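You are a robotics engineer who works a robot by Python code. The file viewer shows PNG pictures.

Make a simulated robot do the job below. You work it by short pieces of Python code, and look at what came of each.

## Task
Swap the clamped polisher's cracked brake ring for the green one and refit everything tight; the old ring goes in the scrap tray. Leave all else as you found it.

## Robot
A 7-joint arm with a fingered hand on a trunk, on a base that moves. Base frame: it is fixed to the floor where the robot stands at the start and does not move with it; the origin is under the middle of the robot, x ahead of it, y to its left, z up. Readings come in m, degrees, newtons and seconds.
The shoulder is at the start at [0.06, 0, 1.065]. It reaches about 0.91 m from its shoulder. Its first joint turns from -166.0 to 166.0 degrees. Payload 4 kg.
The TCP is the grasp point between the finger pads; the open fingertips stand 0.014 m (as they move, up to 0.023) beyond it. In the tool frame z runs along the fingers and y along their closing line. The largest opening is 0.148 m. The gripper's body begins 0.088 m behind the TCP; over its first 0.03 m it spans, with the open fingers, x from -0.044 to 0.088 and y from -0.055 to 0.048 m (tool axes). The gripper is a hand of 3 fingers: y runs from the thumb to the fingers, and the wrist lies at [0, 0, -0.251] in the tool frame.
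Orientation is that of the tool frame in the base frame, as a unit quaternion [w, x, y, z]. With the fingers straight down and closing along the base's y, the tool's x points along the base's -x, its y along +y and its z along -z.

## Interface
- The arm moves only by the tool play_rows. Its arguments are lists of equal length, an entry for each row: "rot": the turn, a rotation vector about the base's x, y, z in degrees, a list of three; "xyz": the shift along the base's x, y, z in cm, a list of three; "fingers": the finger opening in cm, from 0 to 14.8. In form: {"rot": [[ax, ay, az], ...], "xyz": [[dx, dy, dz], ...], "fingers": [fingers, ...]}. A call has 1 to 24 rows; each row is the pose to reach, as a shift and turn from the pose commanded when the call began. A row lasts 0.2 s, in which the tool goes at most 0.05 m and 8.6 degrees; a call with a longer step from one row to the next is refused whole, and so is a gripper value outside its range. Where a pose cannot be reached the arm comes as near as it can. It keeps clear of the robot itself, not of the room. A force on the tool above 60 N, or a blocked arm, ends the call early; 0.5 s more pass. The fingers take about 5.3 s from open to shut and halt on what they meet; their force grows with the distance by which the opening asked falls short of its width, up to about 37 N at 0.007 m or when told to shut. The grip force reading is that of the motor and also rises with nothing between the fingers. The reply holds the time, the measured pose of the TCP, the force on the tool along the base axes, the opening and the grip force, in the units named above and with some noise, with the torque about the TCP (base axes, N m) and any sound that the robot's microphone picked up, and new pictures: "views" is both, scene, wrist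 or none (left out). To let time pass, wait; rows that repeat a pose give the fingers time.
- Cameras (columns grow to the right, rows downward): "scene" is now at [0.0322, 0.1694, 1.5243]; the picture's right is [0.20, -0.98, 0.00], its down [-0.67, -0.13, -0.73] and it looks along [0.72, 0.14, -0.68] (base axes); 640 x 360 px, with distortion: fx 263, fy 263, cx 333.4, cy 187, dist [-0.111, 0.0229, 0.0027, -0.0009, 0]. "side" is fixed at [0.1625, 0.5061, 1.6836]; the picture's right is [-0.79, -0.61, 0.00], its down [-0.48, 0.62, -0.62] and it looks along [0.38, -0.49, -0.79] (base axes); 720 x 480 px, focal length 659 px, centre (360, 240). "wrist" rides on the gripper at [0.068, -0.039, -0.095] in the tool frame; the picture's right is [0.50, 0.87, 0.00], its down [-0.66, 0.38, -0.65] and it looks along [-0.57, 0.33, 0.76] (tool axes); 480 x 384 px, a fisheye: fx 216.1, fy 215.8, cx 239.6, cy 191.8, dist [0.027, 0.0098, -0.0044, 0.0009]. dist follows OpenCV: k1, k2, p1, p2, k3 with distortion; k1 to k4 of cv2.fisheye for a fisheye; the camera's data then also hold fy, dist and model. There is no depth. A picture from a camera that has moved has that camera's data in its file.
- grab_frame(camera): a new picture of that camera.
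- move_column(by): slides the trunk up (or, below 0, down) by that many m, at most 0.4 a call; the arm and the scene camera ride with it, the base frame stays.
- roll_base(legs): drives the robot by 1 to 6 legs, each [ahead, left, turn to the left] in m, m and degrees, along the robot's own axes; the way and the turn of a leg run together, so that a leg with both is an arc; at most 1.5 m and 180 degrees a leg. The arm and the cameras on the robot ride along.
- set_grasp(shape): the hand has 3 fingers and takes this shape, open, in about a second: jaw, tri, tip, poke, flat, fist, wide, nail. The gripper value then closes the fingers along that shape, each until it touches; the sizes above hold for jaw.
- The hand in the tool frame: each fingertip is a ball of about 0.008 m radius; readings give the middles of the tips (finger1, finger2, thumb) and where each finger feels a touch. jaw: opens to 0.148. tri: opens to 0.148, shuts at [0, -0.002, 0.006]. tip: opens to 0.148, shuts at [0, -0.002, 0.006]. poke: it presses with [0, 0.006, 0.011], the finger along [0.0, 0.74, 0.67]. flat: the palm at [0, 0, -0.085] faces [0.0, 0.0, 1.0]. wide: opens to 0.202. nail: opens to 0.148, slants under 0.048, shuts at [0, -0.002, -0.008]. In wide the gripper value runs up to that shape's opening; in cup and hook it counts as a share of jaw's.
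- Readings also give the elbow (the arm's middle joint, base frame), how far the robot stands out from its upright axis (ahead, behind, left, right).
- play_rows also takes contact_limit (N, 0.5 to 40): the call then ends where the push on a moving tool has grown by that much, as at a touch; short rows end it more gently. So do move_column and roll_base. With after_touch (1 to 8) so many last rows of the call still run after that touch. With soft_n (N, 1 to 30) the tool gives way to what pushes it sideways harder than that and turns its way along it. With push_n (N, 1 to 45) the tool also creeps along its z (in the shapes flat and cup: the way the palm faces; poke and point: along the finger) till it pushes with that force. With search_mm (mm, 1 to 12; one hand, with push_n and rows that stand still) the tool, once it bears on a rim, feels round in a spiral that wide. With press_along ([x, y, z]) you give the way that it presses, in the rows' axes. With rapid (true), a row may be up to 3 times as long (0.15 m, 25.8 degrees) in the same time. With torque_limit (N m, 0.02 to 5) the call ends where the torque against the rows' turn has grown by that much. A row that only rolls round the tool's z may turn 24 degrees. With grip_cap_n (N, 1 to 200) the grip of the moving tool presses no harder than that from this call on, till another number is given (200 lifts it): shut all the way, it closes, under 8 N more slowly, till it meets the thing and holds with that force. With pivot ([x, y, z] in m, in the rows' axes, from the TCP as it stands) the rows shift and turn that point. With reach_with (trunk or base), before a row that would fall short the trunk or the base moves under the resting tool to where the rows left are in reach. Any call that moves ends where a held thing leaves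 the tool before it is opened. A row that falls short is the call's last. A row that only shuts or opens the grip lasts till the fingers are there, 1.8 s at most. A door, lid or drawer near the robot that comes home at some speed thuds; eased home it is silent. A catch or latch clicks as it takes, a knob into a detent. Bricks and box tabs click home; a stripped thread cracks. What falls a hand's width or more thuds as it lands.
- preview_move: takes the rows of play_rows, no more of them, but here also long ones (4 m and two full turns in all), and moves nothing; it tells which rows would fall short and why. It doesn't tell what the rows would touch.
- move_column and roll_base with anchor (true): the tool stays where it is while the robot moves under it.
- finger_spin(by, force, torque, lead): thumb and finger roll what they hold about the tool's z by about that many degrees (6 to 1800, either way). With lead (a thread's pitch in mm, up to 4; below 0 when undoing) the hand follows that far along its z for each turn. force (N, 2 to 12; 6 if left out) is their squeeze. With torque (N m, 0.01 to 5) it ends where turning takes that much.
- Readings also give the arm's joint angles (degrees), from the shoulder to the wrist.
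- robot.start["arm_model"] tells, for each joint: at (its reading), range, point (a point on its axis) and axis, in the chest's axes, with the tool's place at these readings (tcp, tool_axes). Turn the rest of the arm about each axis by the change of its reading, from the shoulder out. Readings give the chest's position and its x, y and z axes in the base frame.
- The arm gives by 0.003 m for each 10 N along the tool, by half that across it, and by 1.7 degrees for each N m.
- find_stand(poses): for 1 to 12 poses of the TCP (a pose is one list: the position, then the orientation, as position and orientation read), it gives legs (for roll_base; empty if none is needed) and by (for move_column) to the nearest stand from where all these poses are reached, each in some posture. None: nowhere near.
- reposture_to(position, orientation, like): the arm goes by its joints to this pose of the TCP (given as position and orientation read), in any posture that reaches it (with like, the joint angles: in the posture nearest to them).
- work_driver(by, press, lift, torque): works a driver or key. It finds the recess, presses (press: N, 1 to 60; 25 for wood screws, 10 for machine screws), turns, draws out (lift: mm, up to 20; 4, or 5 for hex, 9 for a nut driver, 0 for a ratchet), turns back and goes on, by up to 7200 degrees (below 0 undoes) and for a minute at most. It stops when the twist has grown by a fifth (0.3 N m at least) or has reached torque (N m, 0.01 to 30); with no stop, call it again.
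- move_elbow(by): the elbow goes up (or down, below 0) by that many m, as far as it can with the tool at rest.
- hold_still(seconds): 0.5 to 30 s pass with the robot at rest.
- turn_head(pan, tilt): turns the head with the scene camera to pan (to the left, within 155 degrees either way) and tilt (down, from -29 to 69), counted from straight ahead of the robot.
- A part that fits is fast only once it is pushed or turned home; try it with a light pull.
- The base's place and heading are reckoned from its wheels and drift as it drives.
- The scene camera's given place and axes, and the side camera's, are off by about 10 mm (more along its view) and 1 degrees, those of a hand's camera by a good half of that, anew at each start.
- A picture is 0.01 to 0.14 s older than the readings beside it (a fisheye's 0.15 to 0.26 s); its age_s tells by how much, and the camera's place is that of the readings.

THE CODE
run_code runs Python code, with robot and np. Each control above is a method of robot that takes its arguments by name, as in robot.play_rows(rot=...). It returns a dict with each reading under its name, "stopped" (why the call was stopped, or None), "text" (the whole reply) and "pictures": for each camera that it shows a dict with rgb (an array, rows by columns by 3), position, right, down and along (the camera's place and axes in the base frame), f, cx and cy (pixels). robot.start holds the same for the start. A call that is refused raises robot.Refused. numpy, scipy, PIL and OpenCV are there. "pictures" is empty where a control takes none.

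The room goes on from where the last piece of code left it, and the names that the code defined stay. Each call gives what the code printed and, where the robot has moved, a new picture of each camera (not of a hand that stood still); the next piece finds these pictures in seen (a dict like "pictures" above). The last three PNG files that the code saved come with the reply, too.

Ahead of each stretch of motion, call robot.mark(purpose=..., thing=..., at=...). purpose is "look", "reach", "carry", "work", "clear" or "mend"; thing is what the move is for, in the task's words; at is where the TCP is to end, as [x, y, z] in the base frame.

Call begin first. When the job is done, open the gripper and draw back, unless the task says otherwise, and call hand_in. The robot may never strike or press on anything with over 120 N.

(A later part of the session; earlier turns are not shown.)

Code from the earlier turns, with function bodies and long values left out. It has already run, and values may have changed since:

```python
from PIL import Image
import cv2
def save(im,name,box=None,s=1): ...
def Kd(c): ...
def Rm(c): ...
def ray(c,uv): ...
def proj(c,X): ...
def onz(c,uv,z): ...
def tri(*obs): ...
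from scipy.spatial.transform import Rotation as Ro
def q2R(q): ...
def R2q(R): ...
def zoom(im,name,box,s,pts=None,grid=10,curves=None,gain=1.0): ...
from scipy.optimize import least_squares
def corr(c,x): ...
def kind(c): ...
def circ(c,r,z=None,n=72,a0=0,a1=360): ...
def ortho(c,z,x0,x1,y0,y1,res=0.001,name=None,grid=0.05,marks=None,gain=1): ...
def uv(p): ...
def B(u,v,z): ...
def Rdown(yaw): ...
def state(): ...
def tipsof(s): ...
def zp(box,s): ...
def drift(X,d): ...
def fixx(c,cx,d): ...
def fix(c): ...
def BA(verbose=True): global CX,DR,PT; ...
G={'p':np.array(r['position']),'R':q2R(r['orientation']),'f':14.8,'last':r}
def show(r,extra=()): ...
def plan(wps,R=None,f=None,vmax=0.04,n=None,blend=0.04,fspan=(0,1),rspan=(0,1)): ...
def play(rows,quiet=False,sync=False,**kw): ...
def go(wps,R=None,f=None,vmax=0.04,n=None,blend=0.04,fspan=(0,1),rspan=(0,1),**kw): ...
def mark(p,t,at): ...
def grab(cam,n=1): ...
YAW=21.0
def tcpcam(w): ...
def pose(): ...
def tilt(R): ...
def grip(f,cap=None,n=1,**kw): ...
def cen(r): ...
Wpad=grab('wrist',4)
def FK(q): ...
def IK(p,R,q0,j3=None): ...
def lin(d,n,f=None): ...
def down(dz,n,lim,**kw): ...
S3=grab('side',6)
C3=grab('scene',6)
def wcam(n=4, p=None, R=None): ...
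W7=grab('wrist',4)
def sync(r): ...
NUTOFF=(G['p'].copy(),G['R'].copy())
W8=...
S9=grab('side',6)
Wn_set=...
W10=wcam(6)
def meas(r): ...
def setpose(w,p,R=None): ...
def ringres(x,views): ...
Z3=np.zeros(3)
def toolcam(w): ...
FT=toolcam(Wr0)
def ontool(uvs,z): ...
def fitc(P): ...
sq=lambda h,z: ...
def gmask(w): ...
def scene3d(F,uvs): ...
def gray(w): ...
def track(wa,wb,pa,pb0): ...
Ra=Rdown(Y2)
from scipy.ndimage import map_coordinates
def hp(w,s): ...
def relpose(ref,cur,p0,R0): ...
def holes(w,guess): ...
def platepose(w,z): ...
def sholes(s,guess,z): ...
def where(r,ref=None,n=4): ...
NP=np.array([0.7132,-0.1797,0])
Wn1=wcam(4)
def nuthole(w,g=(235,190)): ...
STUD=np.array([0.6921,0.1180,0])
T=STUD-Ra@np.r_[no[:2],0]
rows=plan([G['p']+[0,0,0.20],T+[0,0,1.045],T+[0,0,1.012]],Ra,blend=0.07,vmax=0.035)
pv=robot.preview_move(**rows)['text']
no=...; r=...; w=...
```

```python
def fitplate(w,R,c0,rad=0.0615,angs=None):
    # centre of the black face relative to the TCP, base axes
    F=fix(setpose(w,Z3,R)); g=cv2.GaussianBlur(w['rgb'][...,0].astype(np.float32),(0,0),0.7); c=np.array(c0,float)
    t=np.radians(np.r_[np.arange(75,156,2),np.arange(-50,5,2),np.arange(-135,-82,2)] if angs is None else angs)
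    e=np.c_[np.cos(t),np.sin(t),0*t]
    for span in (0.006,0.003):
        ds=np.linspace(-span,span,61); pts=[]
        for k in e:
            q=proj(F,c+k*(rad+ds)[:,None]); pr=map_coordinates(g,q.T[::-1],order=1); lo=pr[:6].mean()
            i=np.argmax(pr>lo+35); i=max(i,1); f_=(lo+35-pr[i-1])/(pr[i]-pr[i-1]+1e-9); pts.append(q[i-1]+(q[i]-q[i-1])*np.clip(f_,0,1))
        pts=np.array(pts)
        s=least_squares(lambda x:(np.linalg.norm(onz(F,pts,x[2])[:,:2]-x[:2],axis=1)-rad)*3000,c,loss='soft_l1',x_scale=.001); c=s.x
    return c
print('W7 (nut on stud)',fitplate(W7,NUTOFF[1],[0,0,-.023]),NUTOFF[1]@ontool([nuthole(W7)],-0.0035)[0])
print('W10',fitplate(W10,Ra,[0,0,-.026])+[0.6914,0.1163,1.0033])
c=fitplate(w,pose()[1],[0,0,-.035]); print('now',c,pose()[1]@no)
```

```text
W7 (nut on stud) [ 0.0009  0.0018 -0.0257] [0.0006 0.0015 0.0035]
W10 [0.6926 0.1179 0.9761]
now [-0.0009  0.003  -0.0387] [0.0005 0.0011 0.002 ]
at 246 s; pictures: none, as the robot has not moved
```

```python
G['p']=np.array([0.6937,0.1159,1.0135])
rv=[0.3,0.05,0]
r=play(dict(rot=[rv]*2,xyz=[[-0.15,0.09,-0.2],[-0.2,0.12,-0.45]],fingers=[G['f']]*2),contact_limit=3)
w,p,R=where(r); no=ontool([nuthole(w)],-0.002)[0]; c=fitplate(w,pose()[1],[0,0,-.033])
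e1=(STUD-(p+R@no))[:2]; e2=(c-pose()[1]@no)[:2]-[.0006,.0007]; print(p,e1,e2)
e=(e1+e2)/2*100*0.8
if not r['stopped'] and np.linalg.norm(e)<0.25:
    zs=np.r_[-0.05,-0.15,np.arange(-0.3,-1.41,-0.15)]
    Rk=G['R'].copy()
    r=play(dict(rot=[[0,0,0]]*len(zs),xyz=[[e[0],e[1],float(z)] for z in zs],fingers=[G['f']]*len(zs)),contact_limit=4)
    w,p,R=where(r); no=ontool([nuthole(w)],-0.002)[0]; c=fitplate(w,pose()[1],[0,0,.975-p[2]])
    print(p,(STUD-(p+R@no))[:2],(c-pose()[1]@no)[:2]-[.0006,.0007],nuthole(w))
    zoom(w,'a.png',(180,110,300,230),8,gain=1.5); Sn2=grab('side',6); zoom(Sn2,'b.png',(175,140,290,260),8,gain=1.3)
```

```text
stopped None; position [0.6906, 0.1161, 1.0076]; orientation [-0.003, 0.741, 0.672, 0.0]; ft_force [0.2, 0.0, -0.2]; torque [-0.05, -0.02, -0.02]; opening 0.0243; gripper_force 15.0; fingertips [[0.0179, 0.0086, 0.0048], [-0.016, 0.009, 0.0044], [-0.0006, -0.0178, 0.0045]]; 
  >> touch: [[0.0132, 0.0068, 0.005], [-0.0113, 0.0071, 0.0057], [0.0005, -0.0127, 0.0059]]
  >> joints allow a turn about the tool's z of: [220.0, -180.0]
  cmd [0.6917 0.1171 1.009 ]
[0.6912 0.1156 1.0086] [0.0004 0.0013] [0.0006 0.0013]
stopped stopped in row 9: the force on the tool changed by as much as was asked; the commanded pose now lies on the row's line, as far along as the tool got; position [0.6913, 0.118, 0.9979]; orientation [-0.002, 0.741, 0.672, 0.0]; ft_force [1.0, -2.2, -1.1]; torque [-0.04, 0.01, 0.01]; opening 0.0235; gripper_force 15.3; fingertips [[0.0163, 0.0098, 0.0042], [-0.0161, 0.0106, 0.0053], [-0.0006, -0.0178, 0.0045]]; 
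  >> touch: [[0.0119, 0.0075, 0.0049], [-0.012, 0.0068, 0.0053], [-0.0002, -0.0131, 0.0052]]
  >> joints allow a turn about the tool's z of: [220.0, -180.0]
  >> stopped in row 9: the force on the tool changed by as much as was asked; the commanded pose now lies on the row's line, as far along as the tool got
  cmd [0.6913 0.118  0.9979]
[0.6913 0.1178 0.9973] [ 0.0004 -0.0009] [ 0.0005 -0.0011] [235.5004 190.6018]
at 249 s; pictures: scene, wrist, side, a.png, b.png
```

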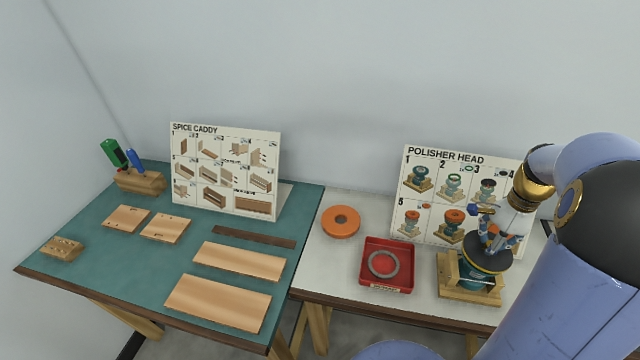

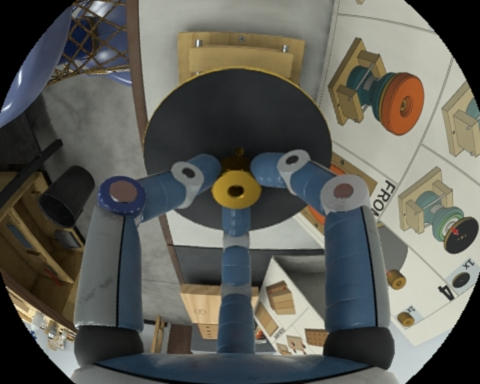

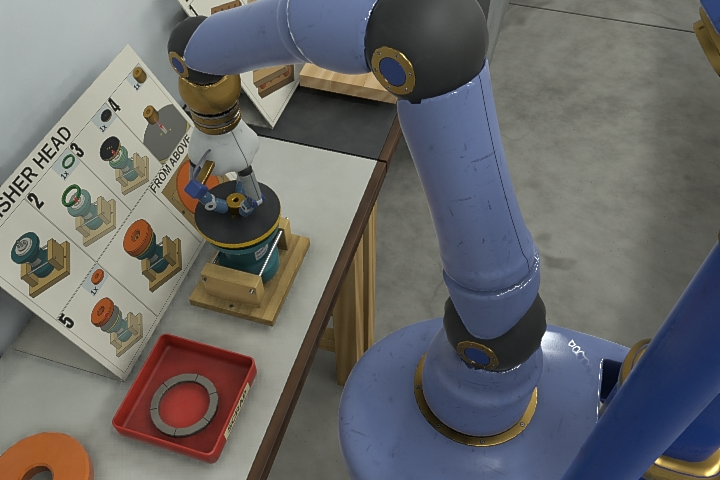

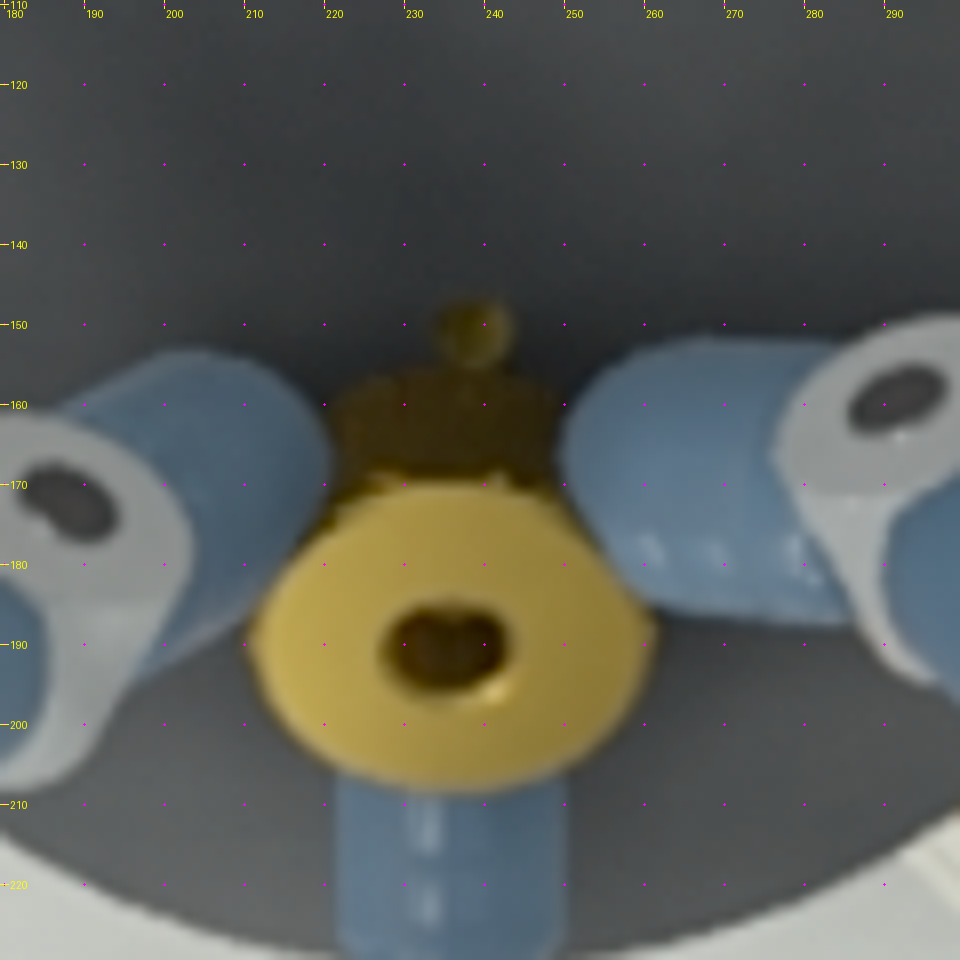

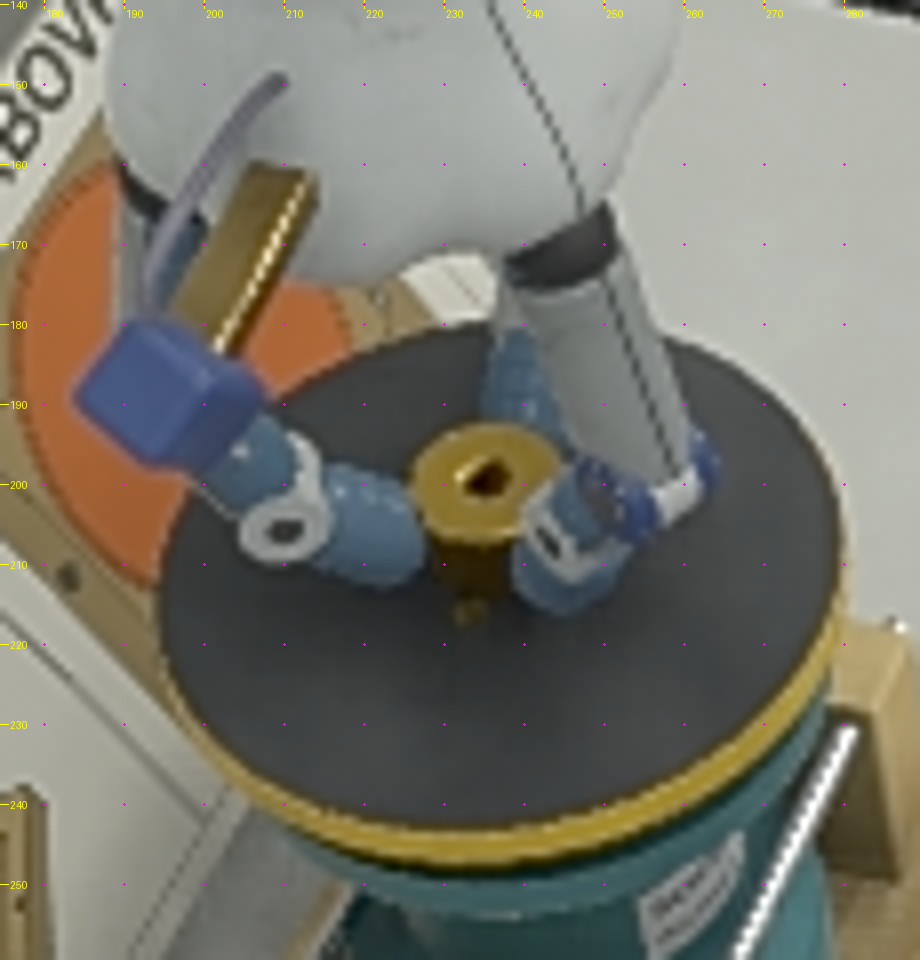

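```python
mark('work','brass nut',[0.6918,0.1172,0.992])
r=play(dict(rot=[[0,0,0]],xyz=[[0.04,-0.08,-0.05]],fingers=[G['f']]))
r=robot.finger_spin(by=1800,force=8,torque=0.5,lead=1.3); show(r,('joint angles',))
Wt1=grab('wrist',6); St1=grab('side',6); print(tcpcam(Wt1)[0],tilt(tcpcam(Wt1)[1]))
zoom(Wt1,'a.png',(180,130,300,250),8,gain=1.5); zoom(St1,'b.png',(175,140,290,260),10,gain=1.3)
```

```text
stopped None; position [0.6911, 0.1179, 0.9979]; orientation [-0.001, 0.741, 0.672, 0.0]; ft_force [3.6, -1.5, -1.7]; torque [-0.08, -0.01, 0.0]; opening 0.0235; gripper_force 15.2; fingertips [[0.0176, 0.0099, 0.0051], [-0.0161, 0.0106, 0.0053], [-0.0006, -0.0178, 0.0045]]; 
  >> touch: [[0.0122, 0.0067, 0.0046], [-0.0116, 0.0064, 0.0043], [0.0004, -0.0133, 0.005]]
  >> joints allow a turn about the tool's z of: [220.0, -180.0]
  cmd [0.6917 0.1172 0.9974]
stopped None; position [0.6928, 0.1174, 0.9911]; orientation [-0.012, 0.85, -0.527, 0.004]; ft_force [0.9, -0.6, 0.7]; torque [-0.02, 0.01, -0.01]; opening 0.0339; gripper_force 0.1; fingertips [[0.0217, 0.0126, 0.0053], [-0.0197, 0.0127, 0.005], [0.0001, -0.0233, 0.0058]]; joint angles [-6.3, 14.2, -30.5, 110.0, 9.7, 57.1, 146.2]; 
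  >> mean force: [0.64, -0.9, 0.6]
  >> touch: [[0.0194, 0.0156, 0.0144], [-0.0173, 0.0158, 0.0143], -]
  >> fingers rolled: 1227.0
  >> strokes: 8
[0.6912 0.1201 0.9915] [-0.1989 -1.5959 95.3595]
at 312 s; pictures: scene, wrist, side, a.png, b.png
```

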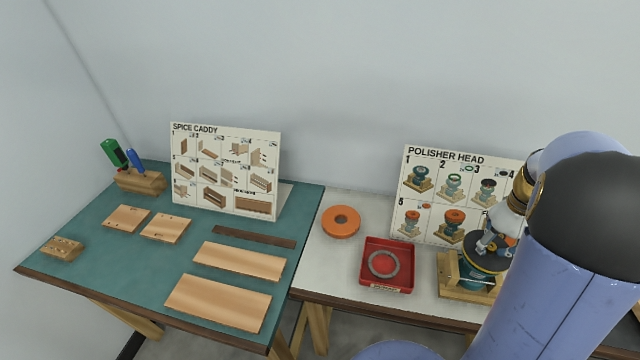

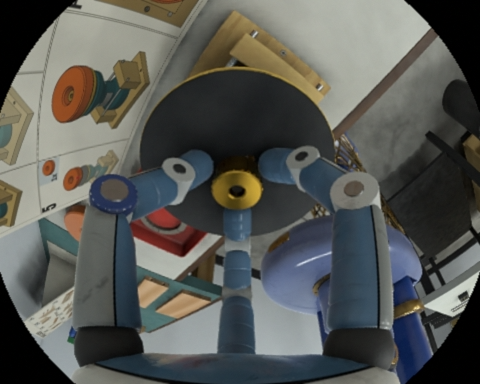

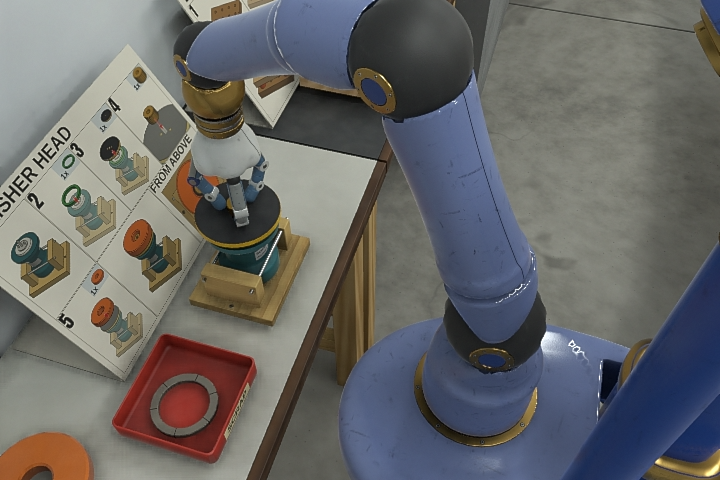

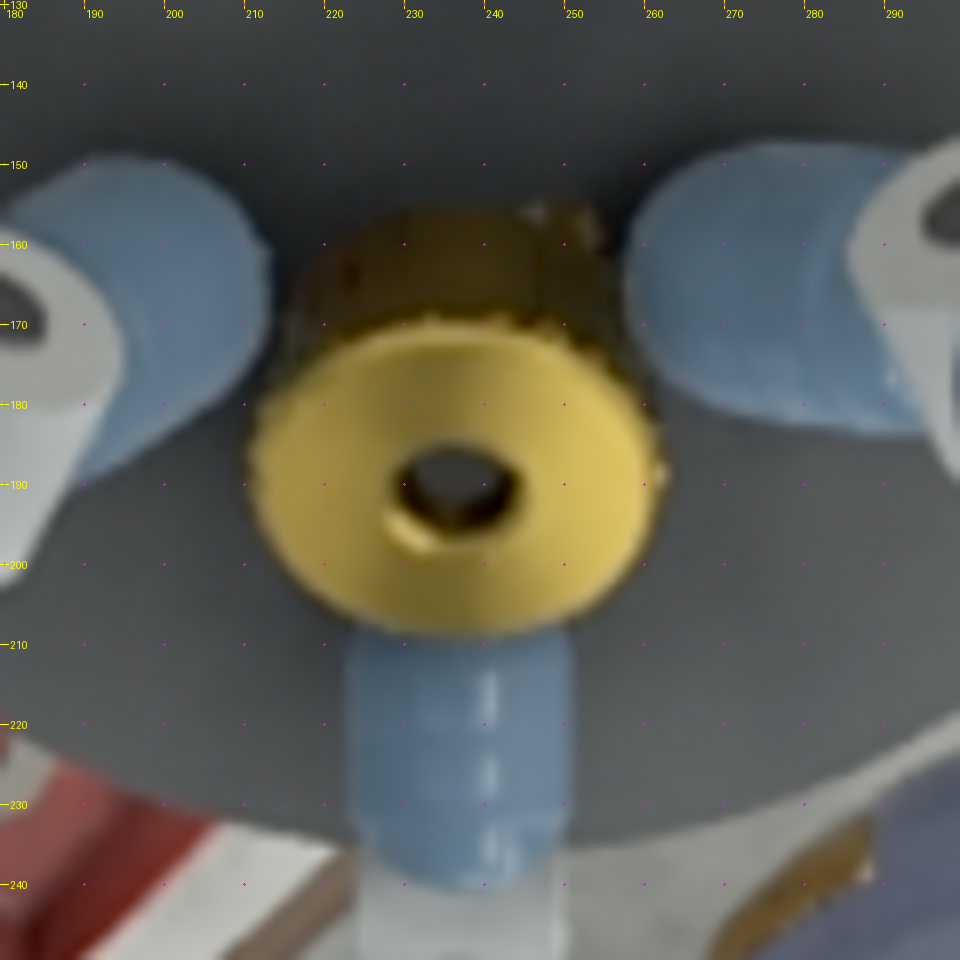

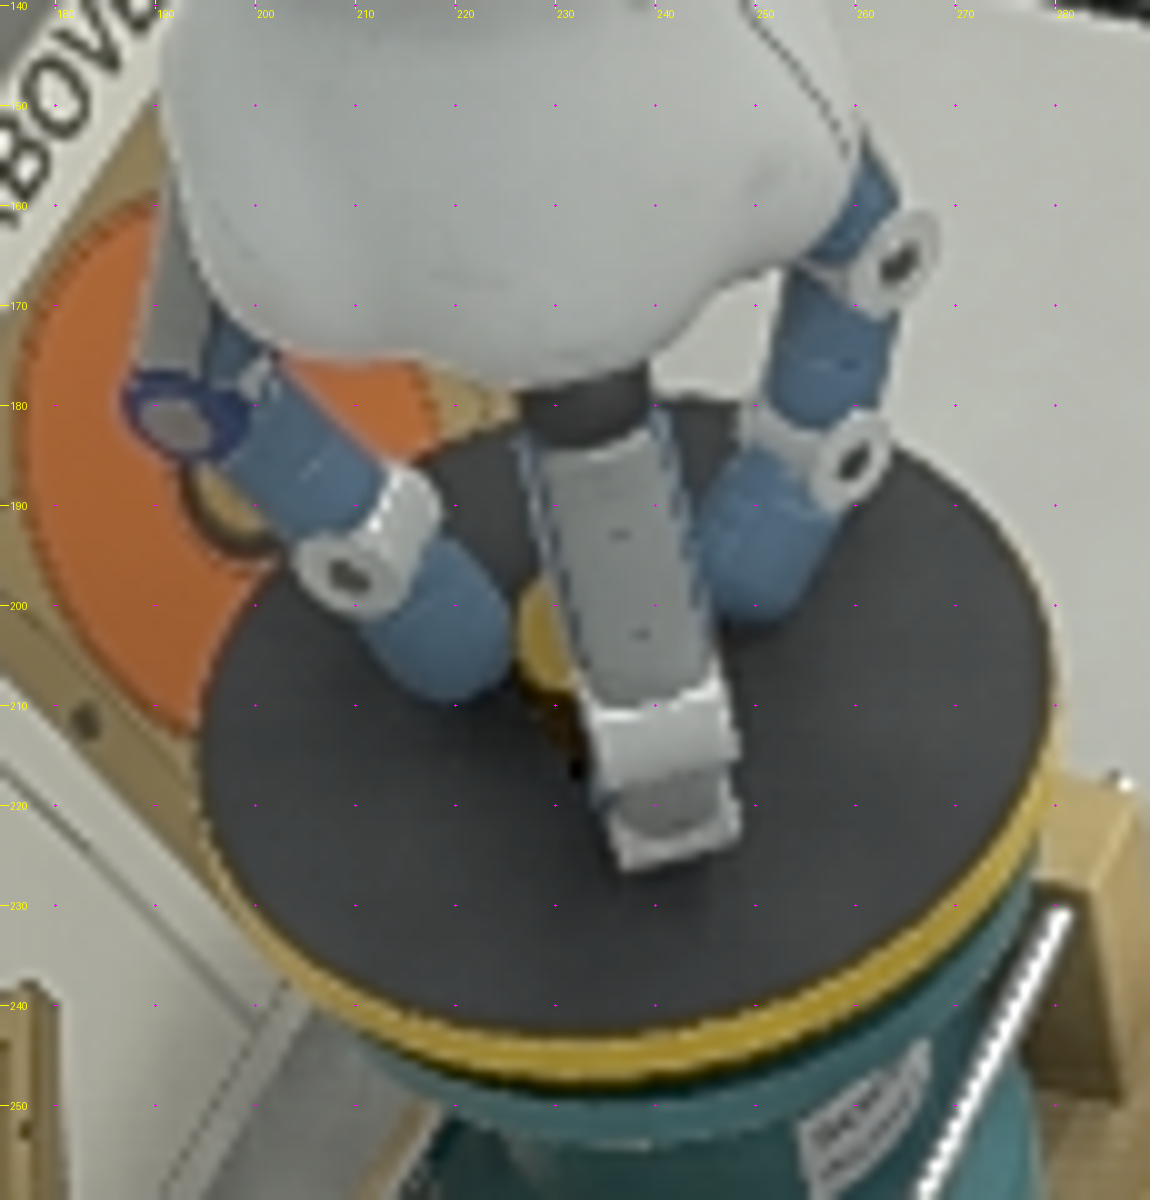

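```python
sync(r); G['f']=3.4
zt=G['R'][:,2]; rv=np.degrees(np.cross(zt,[0,0,-1])); print(rv,nuthole(Wt1),G['R']@ontool([nuthole(Wt1)],-0.003)[0])
r=play(dict(rot=[rv.tolist()],xyz=[[0,0,0.22]],fingers=[3.4]))
r=robot.finger_spin(by=720,force=8,torque=0.5,lead=1.0); show(r,('joint angles',))
Wt2=grab('wrist',6); St2=grab('side',6); print(tcpcam(Wt2)[0],tilt(tcpcam(Wt2)[1]))
zoom(Wt2,'a.png',(180,130,300,250),8,gain=1.5); zoom(St2,'b.png',(175,140,290,260),10,gain=1.3)
```

```text
[-0.9282  1.0995  0.    ] [236.4512 190.608 ] [ 0.0006 -0.0021  0.003 ]
stopped None; position [0.6914, 0.1199, 0.994]; orientation [0.0, 0.85, -0.527, -0.002]; ft_force [0.1, 1.0, -0.2]; torque [-0.02, 0.0, -0.01]; opening 0.0337; gripper_force 0.0; fingertips [[0.0216, 0.013, 0.0058], [-0.0197, 0.0127, 0.005], [0.0002, -0.0243, 0.0059]]; 
  >> joints allow a turn about the tool's z of: [70.0, -330.0]
  cmd [0.692  0.1187 0.9935]
stopped the twist at the wrist rose to the torque asked for; position [0.6895, 0.1204, 0.9911]; orientation [-0.005, 0.865, -0.501, 0.001]; ft_force [1.8, -0.6, 1.7]; torque [-0.07, 0.0, 0.03]; opening 0.03; gripper_force 0.2; fingertips [[0.0226, 0.0053, 0.0047], [-0.0112, 0.0161, 0.0055], [0.0001, -0.022, 0.0051]]; joint angles [-27.1, 20.2, -55.9, 109.7, 19.7, 59.9, 133.9]; 
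  >> mean force: [0.4, -0.38, 0.9]
  >> touch: [[0.0178, 0.0062, 0.01], -, -]
  >> fingers rolled: 348.0
  >> strokes: 6
  >> stopped: the twist at the wrist rose to the torque asked for
[0.6893 0.1214 0.992 ] [-0.1073 -0.4463 98.8159]
at 356 s; pictures: scene, wrist, side, a.png, b.png
```

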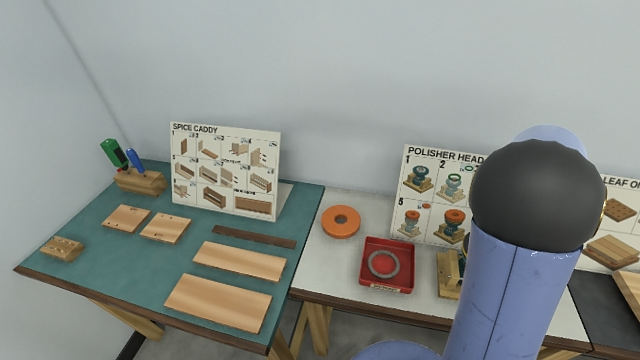

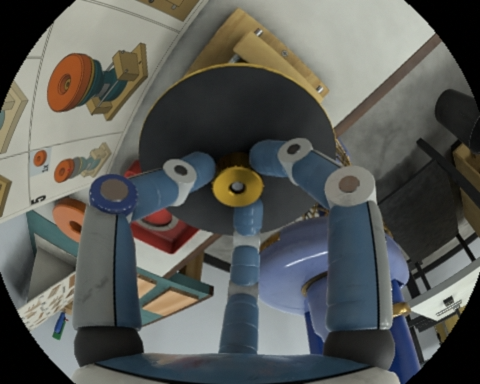

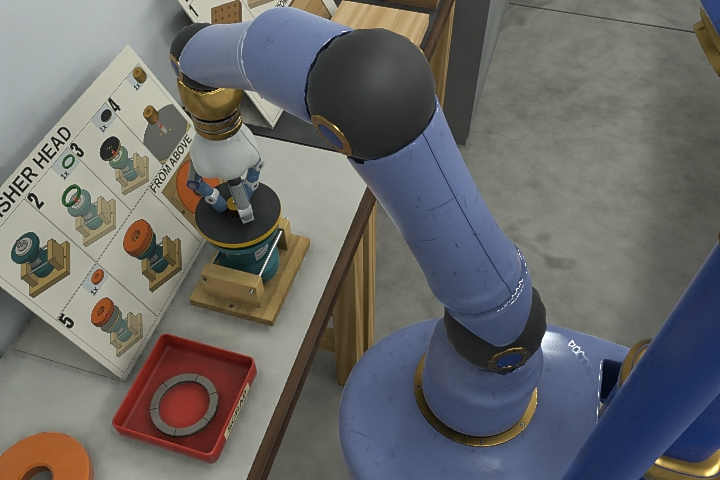

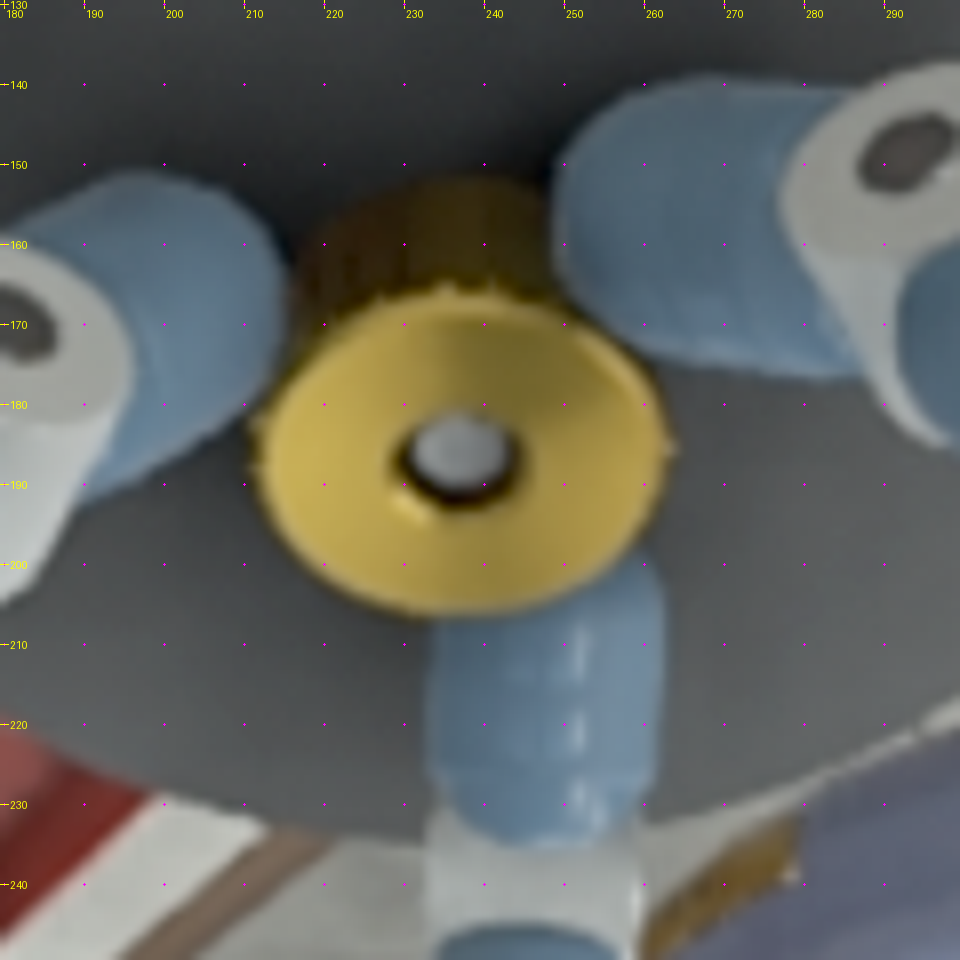

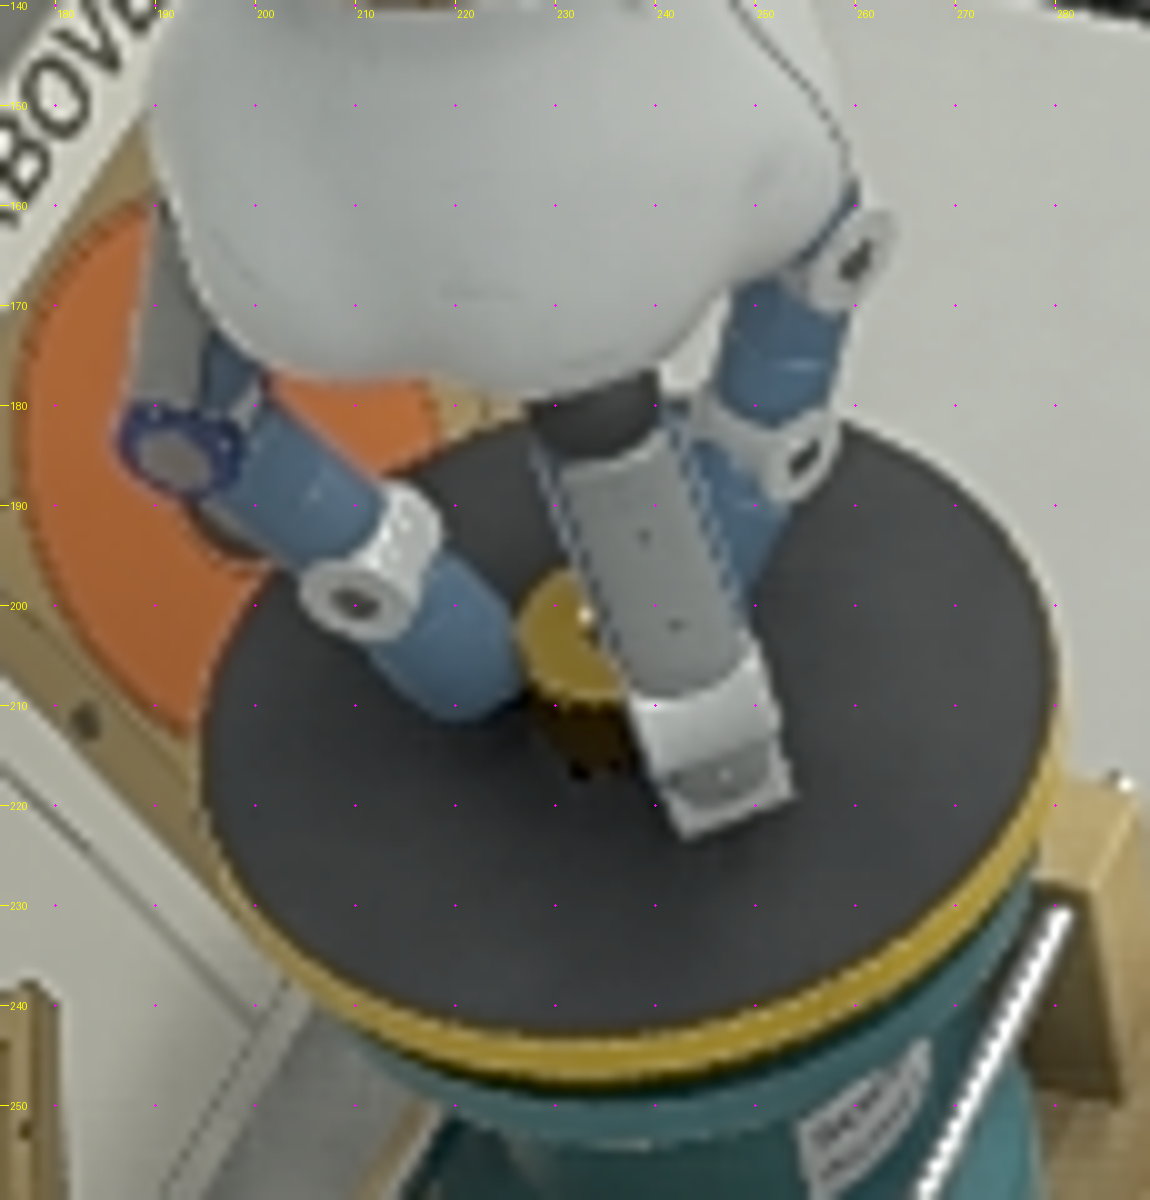

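```python
sync(r); G['f']=3.0
mark('clear','brass nut',G['p']+[0,0,0.03])
r=play(dict(rot=[[0,0,0]]*4,xyz=[[0.05,-0.1,0.15],[0.1,-0.15,0.6],[0.1,-0.15,1.6],[0.1,-0.15,3.0]],fingers=[3.7,4.3,4.9,5.5]))
PS=np.array([0.6683,0.5344,0.8435])+Rdown(YAW)@np.array([-0.002,0.0005,0])
R3=Rdown(-105)
mark('reach','foam pad',PS)
rows=plan([G['p']+[0,0,0.025],B(.72,.17,1.04),PS+[0,0,0.14],PS+[0,0,0.035]],R3,f=14.7,blend=0.06,n=22,fspan=(0,0.85))
rvv=np.array(rows['rot'][-1]); k=np.cumsum(np.r_[.5,np.ones(16),.6,.3,0,0,0]); rows['rot']=[(rvv*x/k[-1]).tolist() for x in k]
pv=robot.preview_move(**rows)['text']; print(pv,rvv)
if pv.startswith('every') and rvv[2]>0:
    r=play(rows); print(meas(r),cen(r),r['joint angles'])
    Wd0=wcam(6,meas(r),pose()[1]); F=fix(Wd0)
    zoom(Wd0,'a.png',(90,40,390,280),4,curves=[proj(F,circ(PS,.064,.843)),proj(F,circ(PS,.02,.845))])
    Sd0=grab('side',8); Cd0=grab('scene',8)
    Image.fromarray(np.vstack([np.hstack([cv2.resize(x['rgb'][185:225,215:260],None,fx=15,fy=15,interpolation=cv2.INTER_CUBIC) for x in(S3,Sd0)]),np.hstack([cv2.resize(x['rgb'][235:259,475:502],None,fx=25,fy=25,interpolation=cv2.INTER_CUBIC) for x in(C3,Cd0)])])).save('b.png')
```

```text
stopped None; position [0.6908, 0.1196, 1.0212]; orientation [-0.005, 0.865, -0.501, 0.001]; ft_force [0.6, 0.3, -0.3]; torque [0.01, -0.01, 0.01]; opening 0.055; gripper_force 0.3; fingertips [[0.0297, 0.0167, 0.0056], [-0.03, 0.018, 0.0064], [-0.0006, -0.0345, 0.0062]]; 
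  >> joints allow a turn about the tool's z of: [80.0, -320.0]
  cmd [0.6904 0.1194 1.0215]
every row is in reach
fingertips at the last pose, as now bent (base frame): [[0.694, 0.56, 0.872], [0.68, 0.501, 0.872], [0.636, 0.544, 0.872]] [ -0.5854  -0.2247 135.1698]
stopped None; position [0.6702, 0.5351, 0.8764]; orientation [0.002, 0.792, 0.61, -0.003]; ft_force [-0.3, -0.7, -0.2]; torque [-0.01, 0.0, 0.02]; opening 0.1476; gripper_force 0.0; fingertips [[0.0703, 0.0413, 0.0058], [-0.072, 0.0407, 0.006], [-0.0003, -0.0821, 0.0062]]; 
  >> joints allow a turn about the tool's z of: [140.0, -260.0]
  cmd [0.67   0.5356 0.8785]
[0.6703 0.535  0.8759] (array([-0.0007,  0.    ]), np.float64(0.08211260512072087), np.float64(0.005999999999999999)) [-36.7, 50.0, -16.9, 71.4, 14.5, 61.0, 54.3]
at 362 s; pictures: scene, wrist, side, a.png, b.png
```

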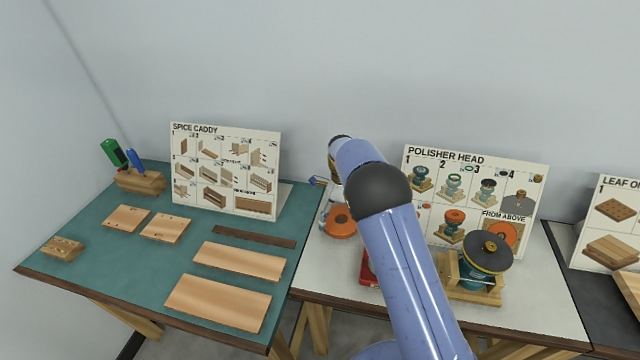

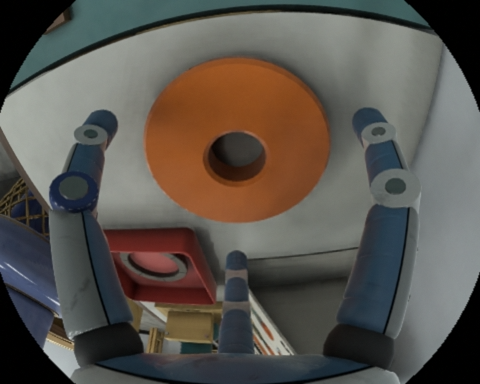

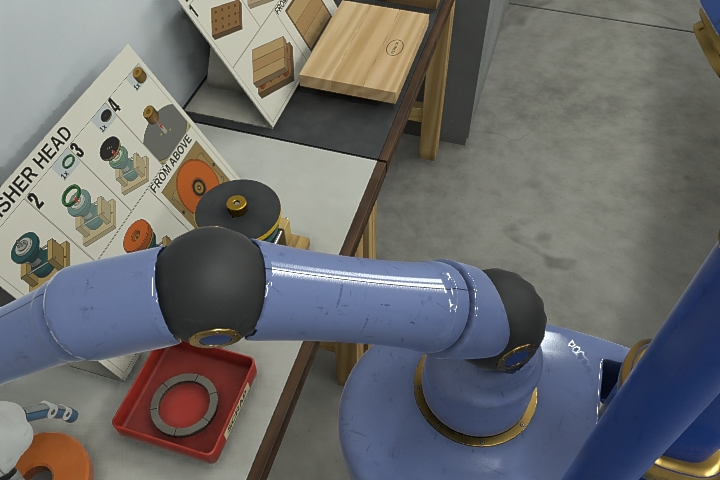

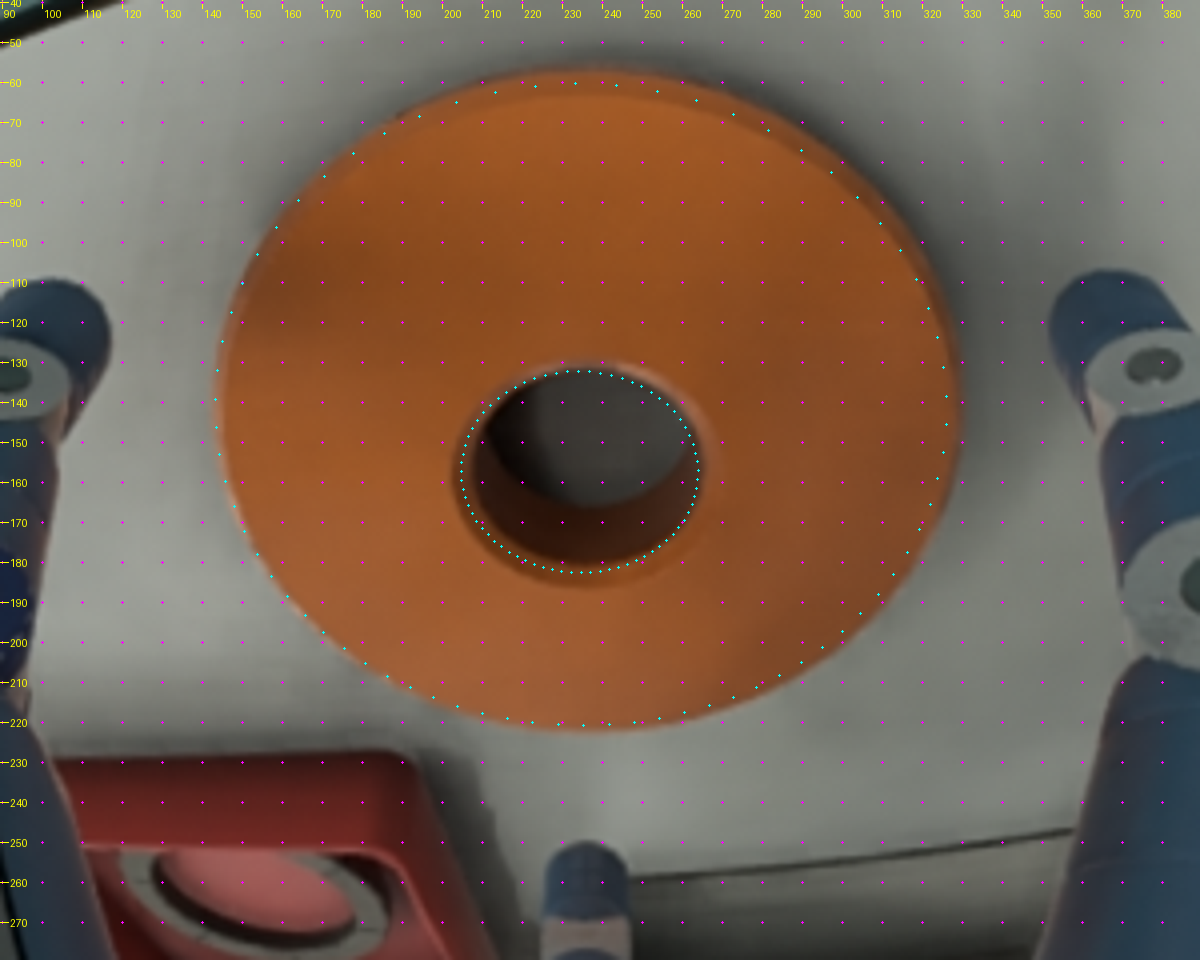

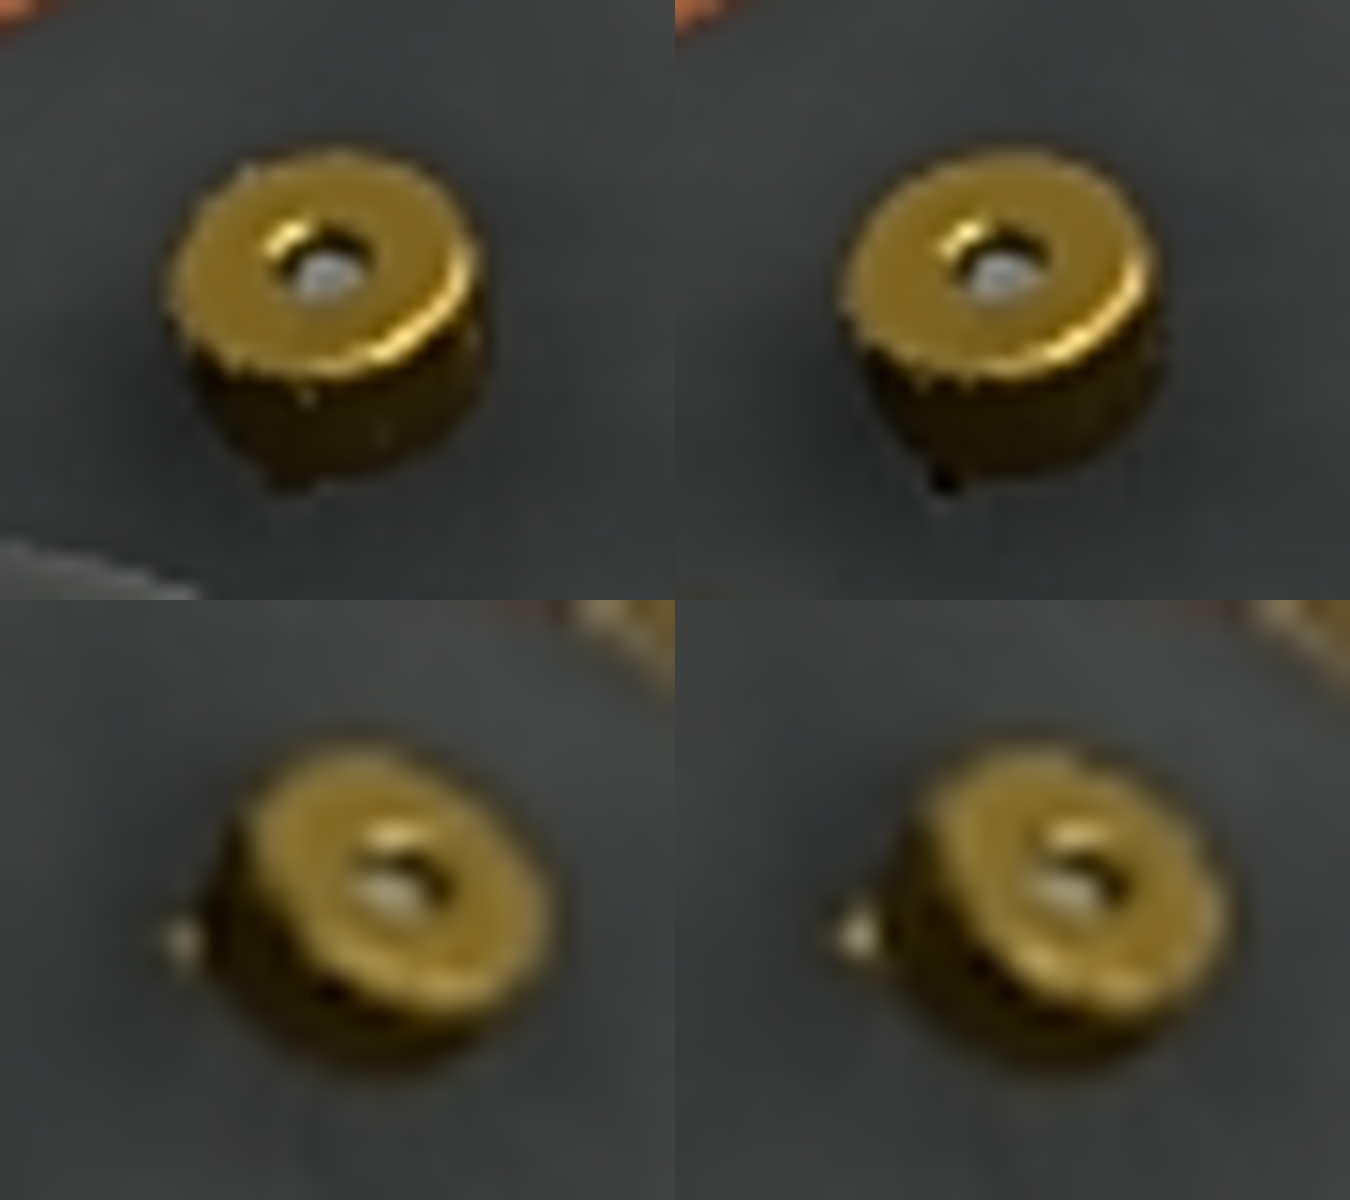

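```python
G['p']=(G['p']+meas(r))/2
G['R']=Ro.from_matrix([pose()[1],q2R(r['orientation'])]).mean().as_matrix()
r=go([PS+[0.0006,0.0002,-0.001]],R3,f=14.2,vmax=0.018); print(meas(r))
r=grip(11.5,32); print(meas(r),cen(r)); PG=meas(r); Rg=G['R'].copy()
Wd1=wcam(4)
if r['gripper_force']>20 and r['opening']>0.12:
    G['p']=(G['p']+PG)/2
    Rn=Ro.from_euler('z',9.8,degrees=True).as_matrix()@G['R']
    T=STUD-Rn@np.r_[cen(r)[0],0]*0.5
    mark('carry','foam pad',T+[0,0,PG[2]+0.1565])
    rows=plan([G['p']+[0,0,0.14],B(.73,.17,1.045),T+[0,0,1.06],T+[0,0,1.024]],Rn,blend=0.06,vmax=0.035)
    pv=robot.preview_move(**rows)['text']; print(pv,len(rows['xyz']))
    if pv.startswith('every'):
        r=play(rows); w,p,R=where(r); print(p,meas(r),cen(r),np.degrees(Ro.from_matrix(R@Ra.T).as_rotvec()))
        Wd2=w; Sd2=grab('side',6)
        zoom(w,'a.png',(90,40,390,280),4,gain=1.2,curves=[proj(FT,circ([0,0,0],.0645)),proj(FT,circ([0,0,-.0005],.019))]); zoom(Wpad,'b.png',(90,40,390,280),4,gain=1.2,curves=[proj(FT,circ([0,0,0],.0645)),proj(FT,circ([0,0,-.0005],.019))])
```

```text
stopped None; position [0.671, 0.5356, 0.8428]; orientation [-0.001, 0.793, 0.61, 0.002]; ft_force [0.0, -0.2, -1.1]; torque [0.0, -0.01, -0.04]; opening 0.1427; gripper_force 0.1; fingertips [[0.0627, 0.037, 0.0089], [-0.0612, 0.0366, 0.0089], [-0.0005, -0.0733, 0.0082]]; 
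  >> joints allow a turn about the tool's z of: [140.0, -260.0]
  cmd [0.6706 0.5358 0.8425]
[0.6705 0.5356 0.8426]
stopped None; position [0.6711, 0.5359, 0.8428]; orientation [-0.002, 0.793, 0.61, 0.002]; ft_force [0.1, -0.5, -0.1]; torque [0.01, 0.02, -0.02]; opening 0.1256; gripper_force 32.3; fingertips [[0.0597, 0.0355, 0.0073], [-0.059, 0.0354, 0.0064], [0.0, -0.0682, 0.0063]]; 
  >> mean force: [-0.13, -0.02, 0.26]
  >> touch: [[0.0574, 0.0333, 0.009], [-0.0548, 0.0333, 0.0072], [-0.0009, -0.0638, 0.004]]
  >> joints allow a turn about the tool's z of: [140.0, -260.0]
  cmd [0.6706 0.5358 0.8425]
[0.6706 0.5359 0.8426] (array([0.0004, 0.0006]), np.float64(0.0688172754527683), np.float64(0.006666666666666667))
every row is in reach
fingertips at the last pose, as now bent (base frame): [[0.732, 0.174, 1.017], [0.721, 0.056, 1.018], [0.624, 0.124, 1.018]] 20
stopped None; position [0.6921, 0.1183, 1.0246]; orientation [-0.003, 0.737, 0.675, 0.001]; ft_force [-1.0, 0.2, -0.3]; torque [-0.02, 0.0, -0.02]; opening 0.1253; gripper_force 32.4; fingertips [[0.0597, 0.0355, 0.0073], [-0.059, 0.0354, 0.0064], [0.0, -0.0682, 0.0063]]; 
  >> touch: [[0.0575, 0.033, 0.0082], [-0.055, 0.0331, 0.0067], [-0.0009, -0.0645, 0.0042]]
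  >> joints allow a turn about the tool's z of: [220.0, -180.0]
  cmd [0.6918 0.1178 1.024 ]
[0.6913 0.1158 1.0246] [0.692  0.1175 1.0247] (array([0.0004, 0.0006]), np.float64(0.0688172754527683), np.float64(0.006666666666666667)) [ 0.3381  0.0588 -0.192 ]
at 369 s; pictures: scene, wrist, side, a.png, b.png
```

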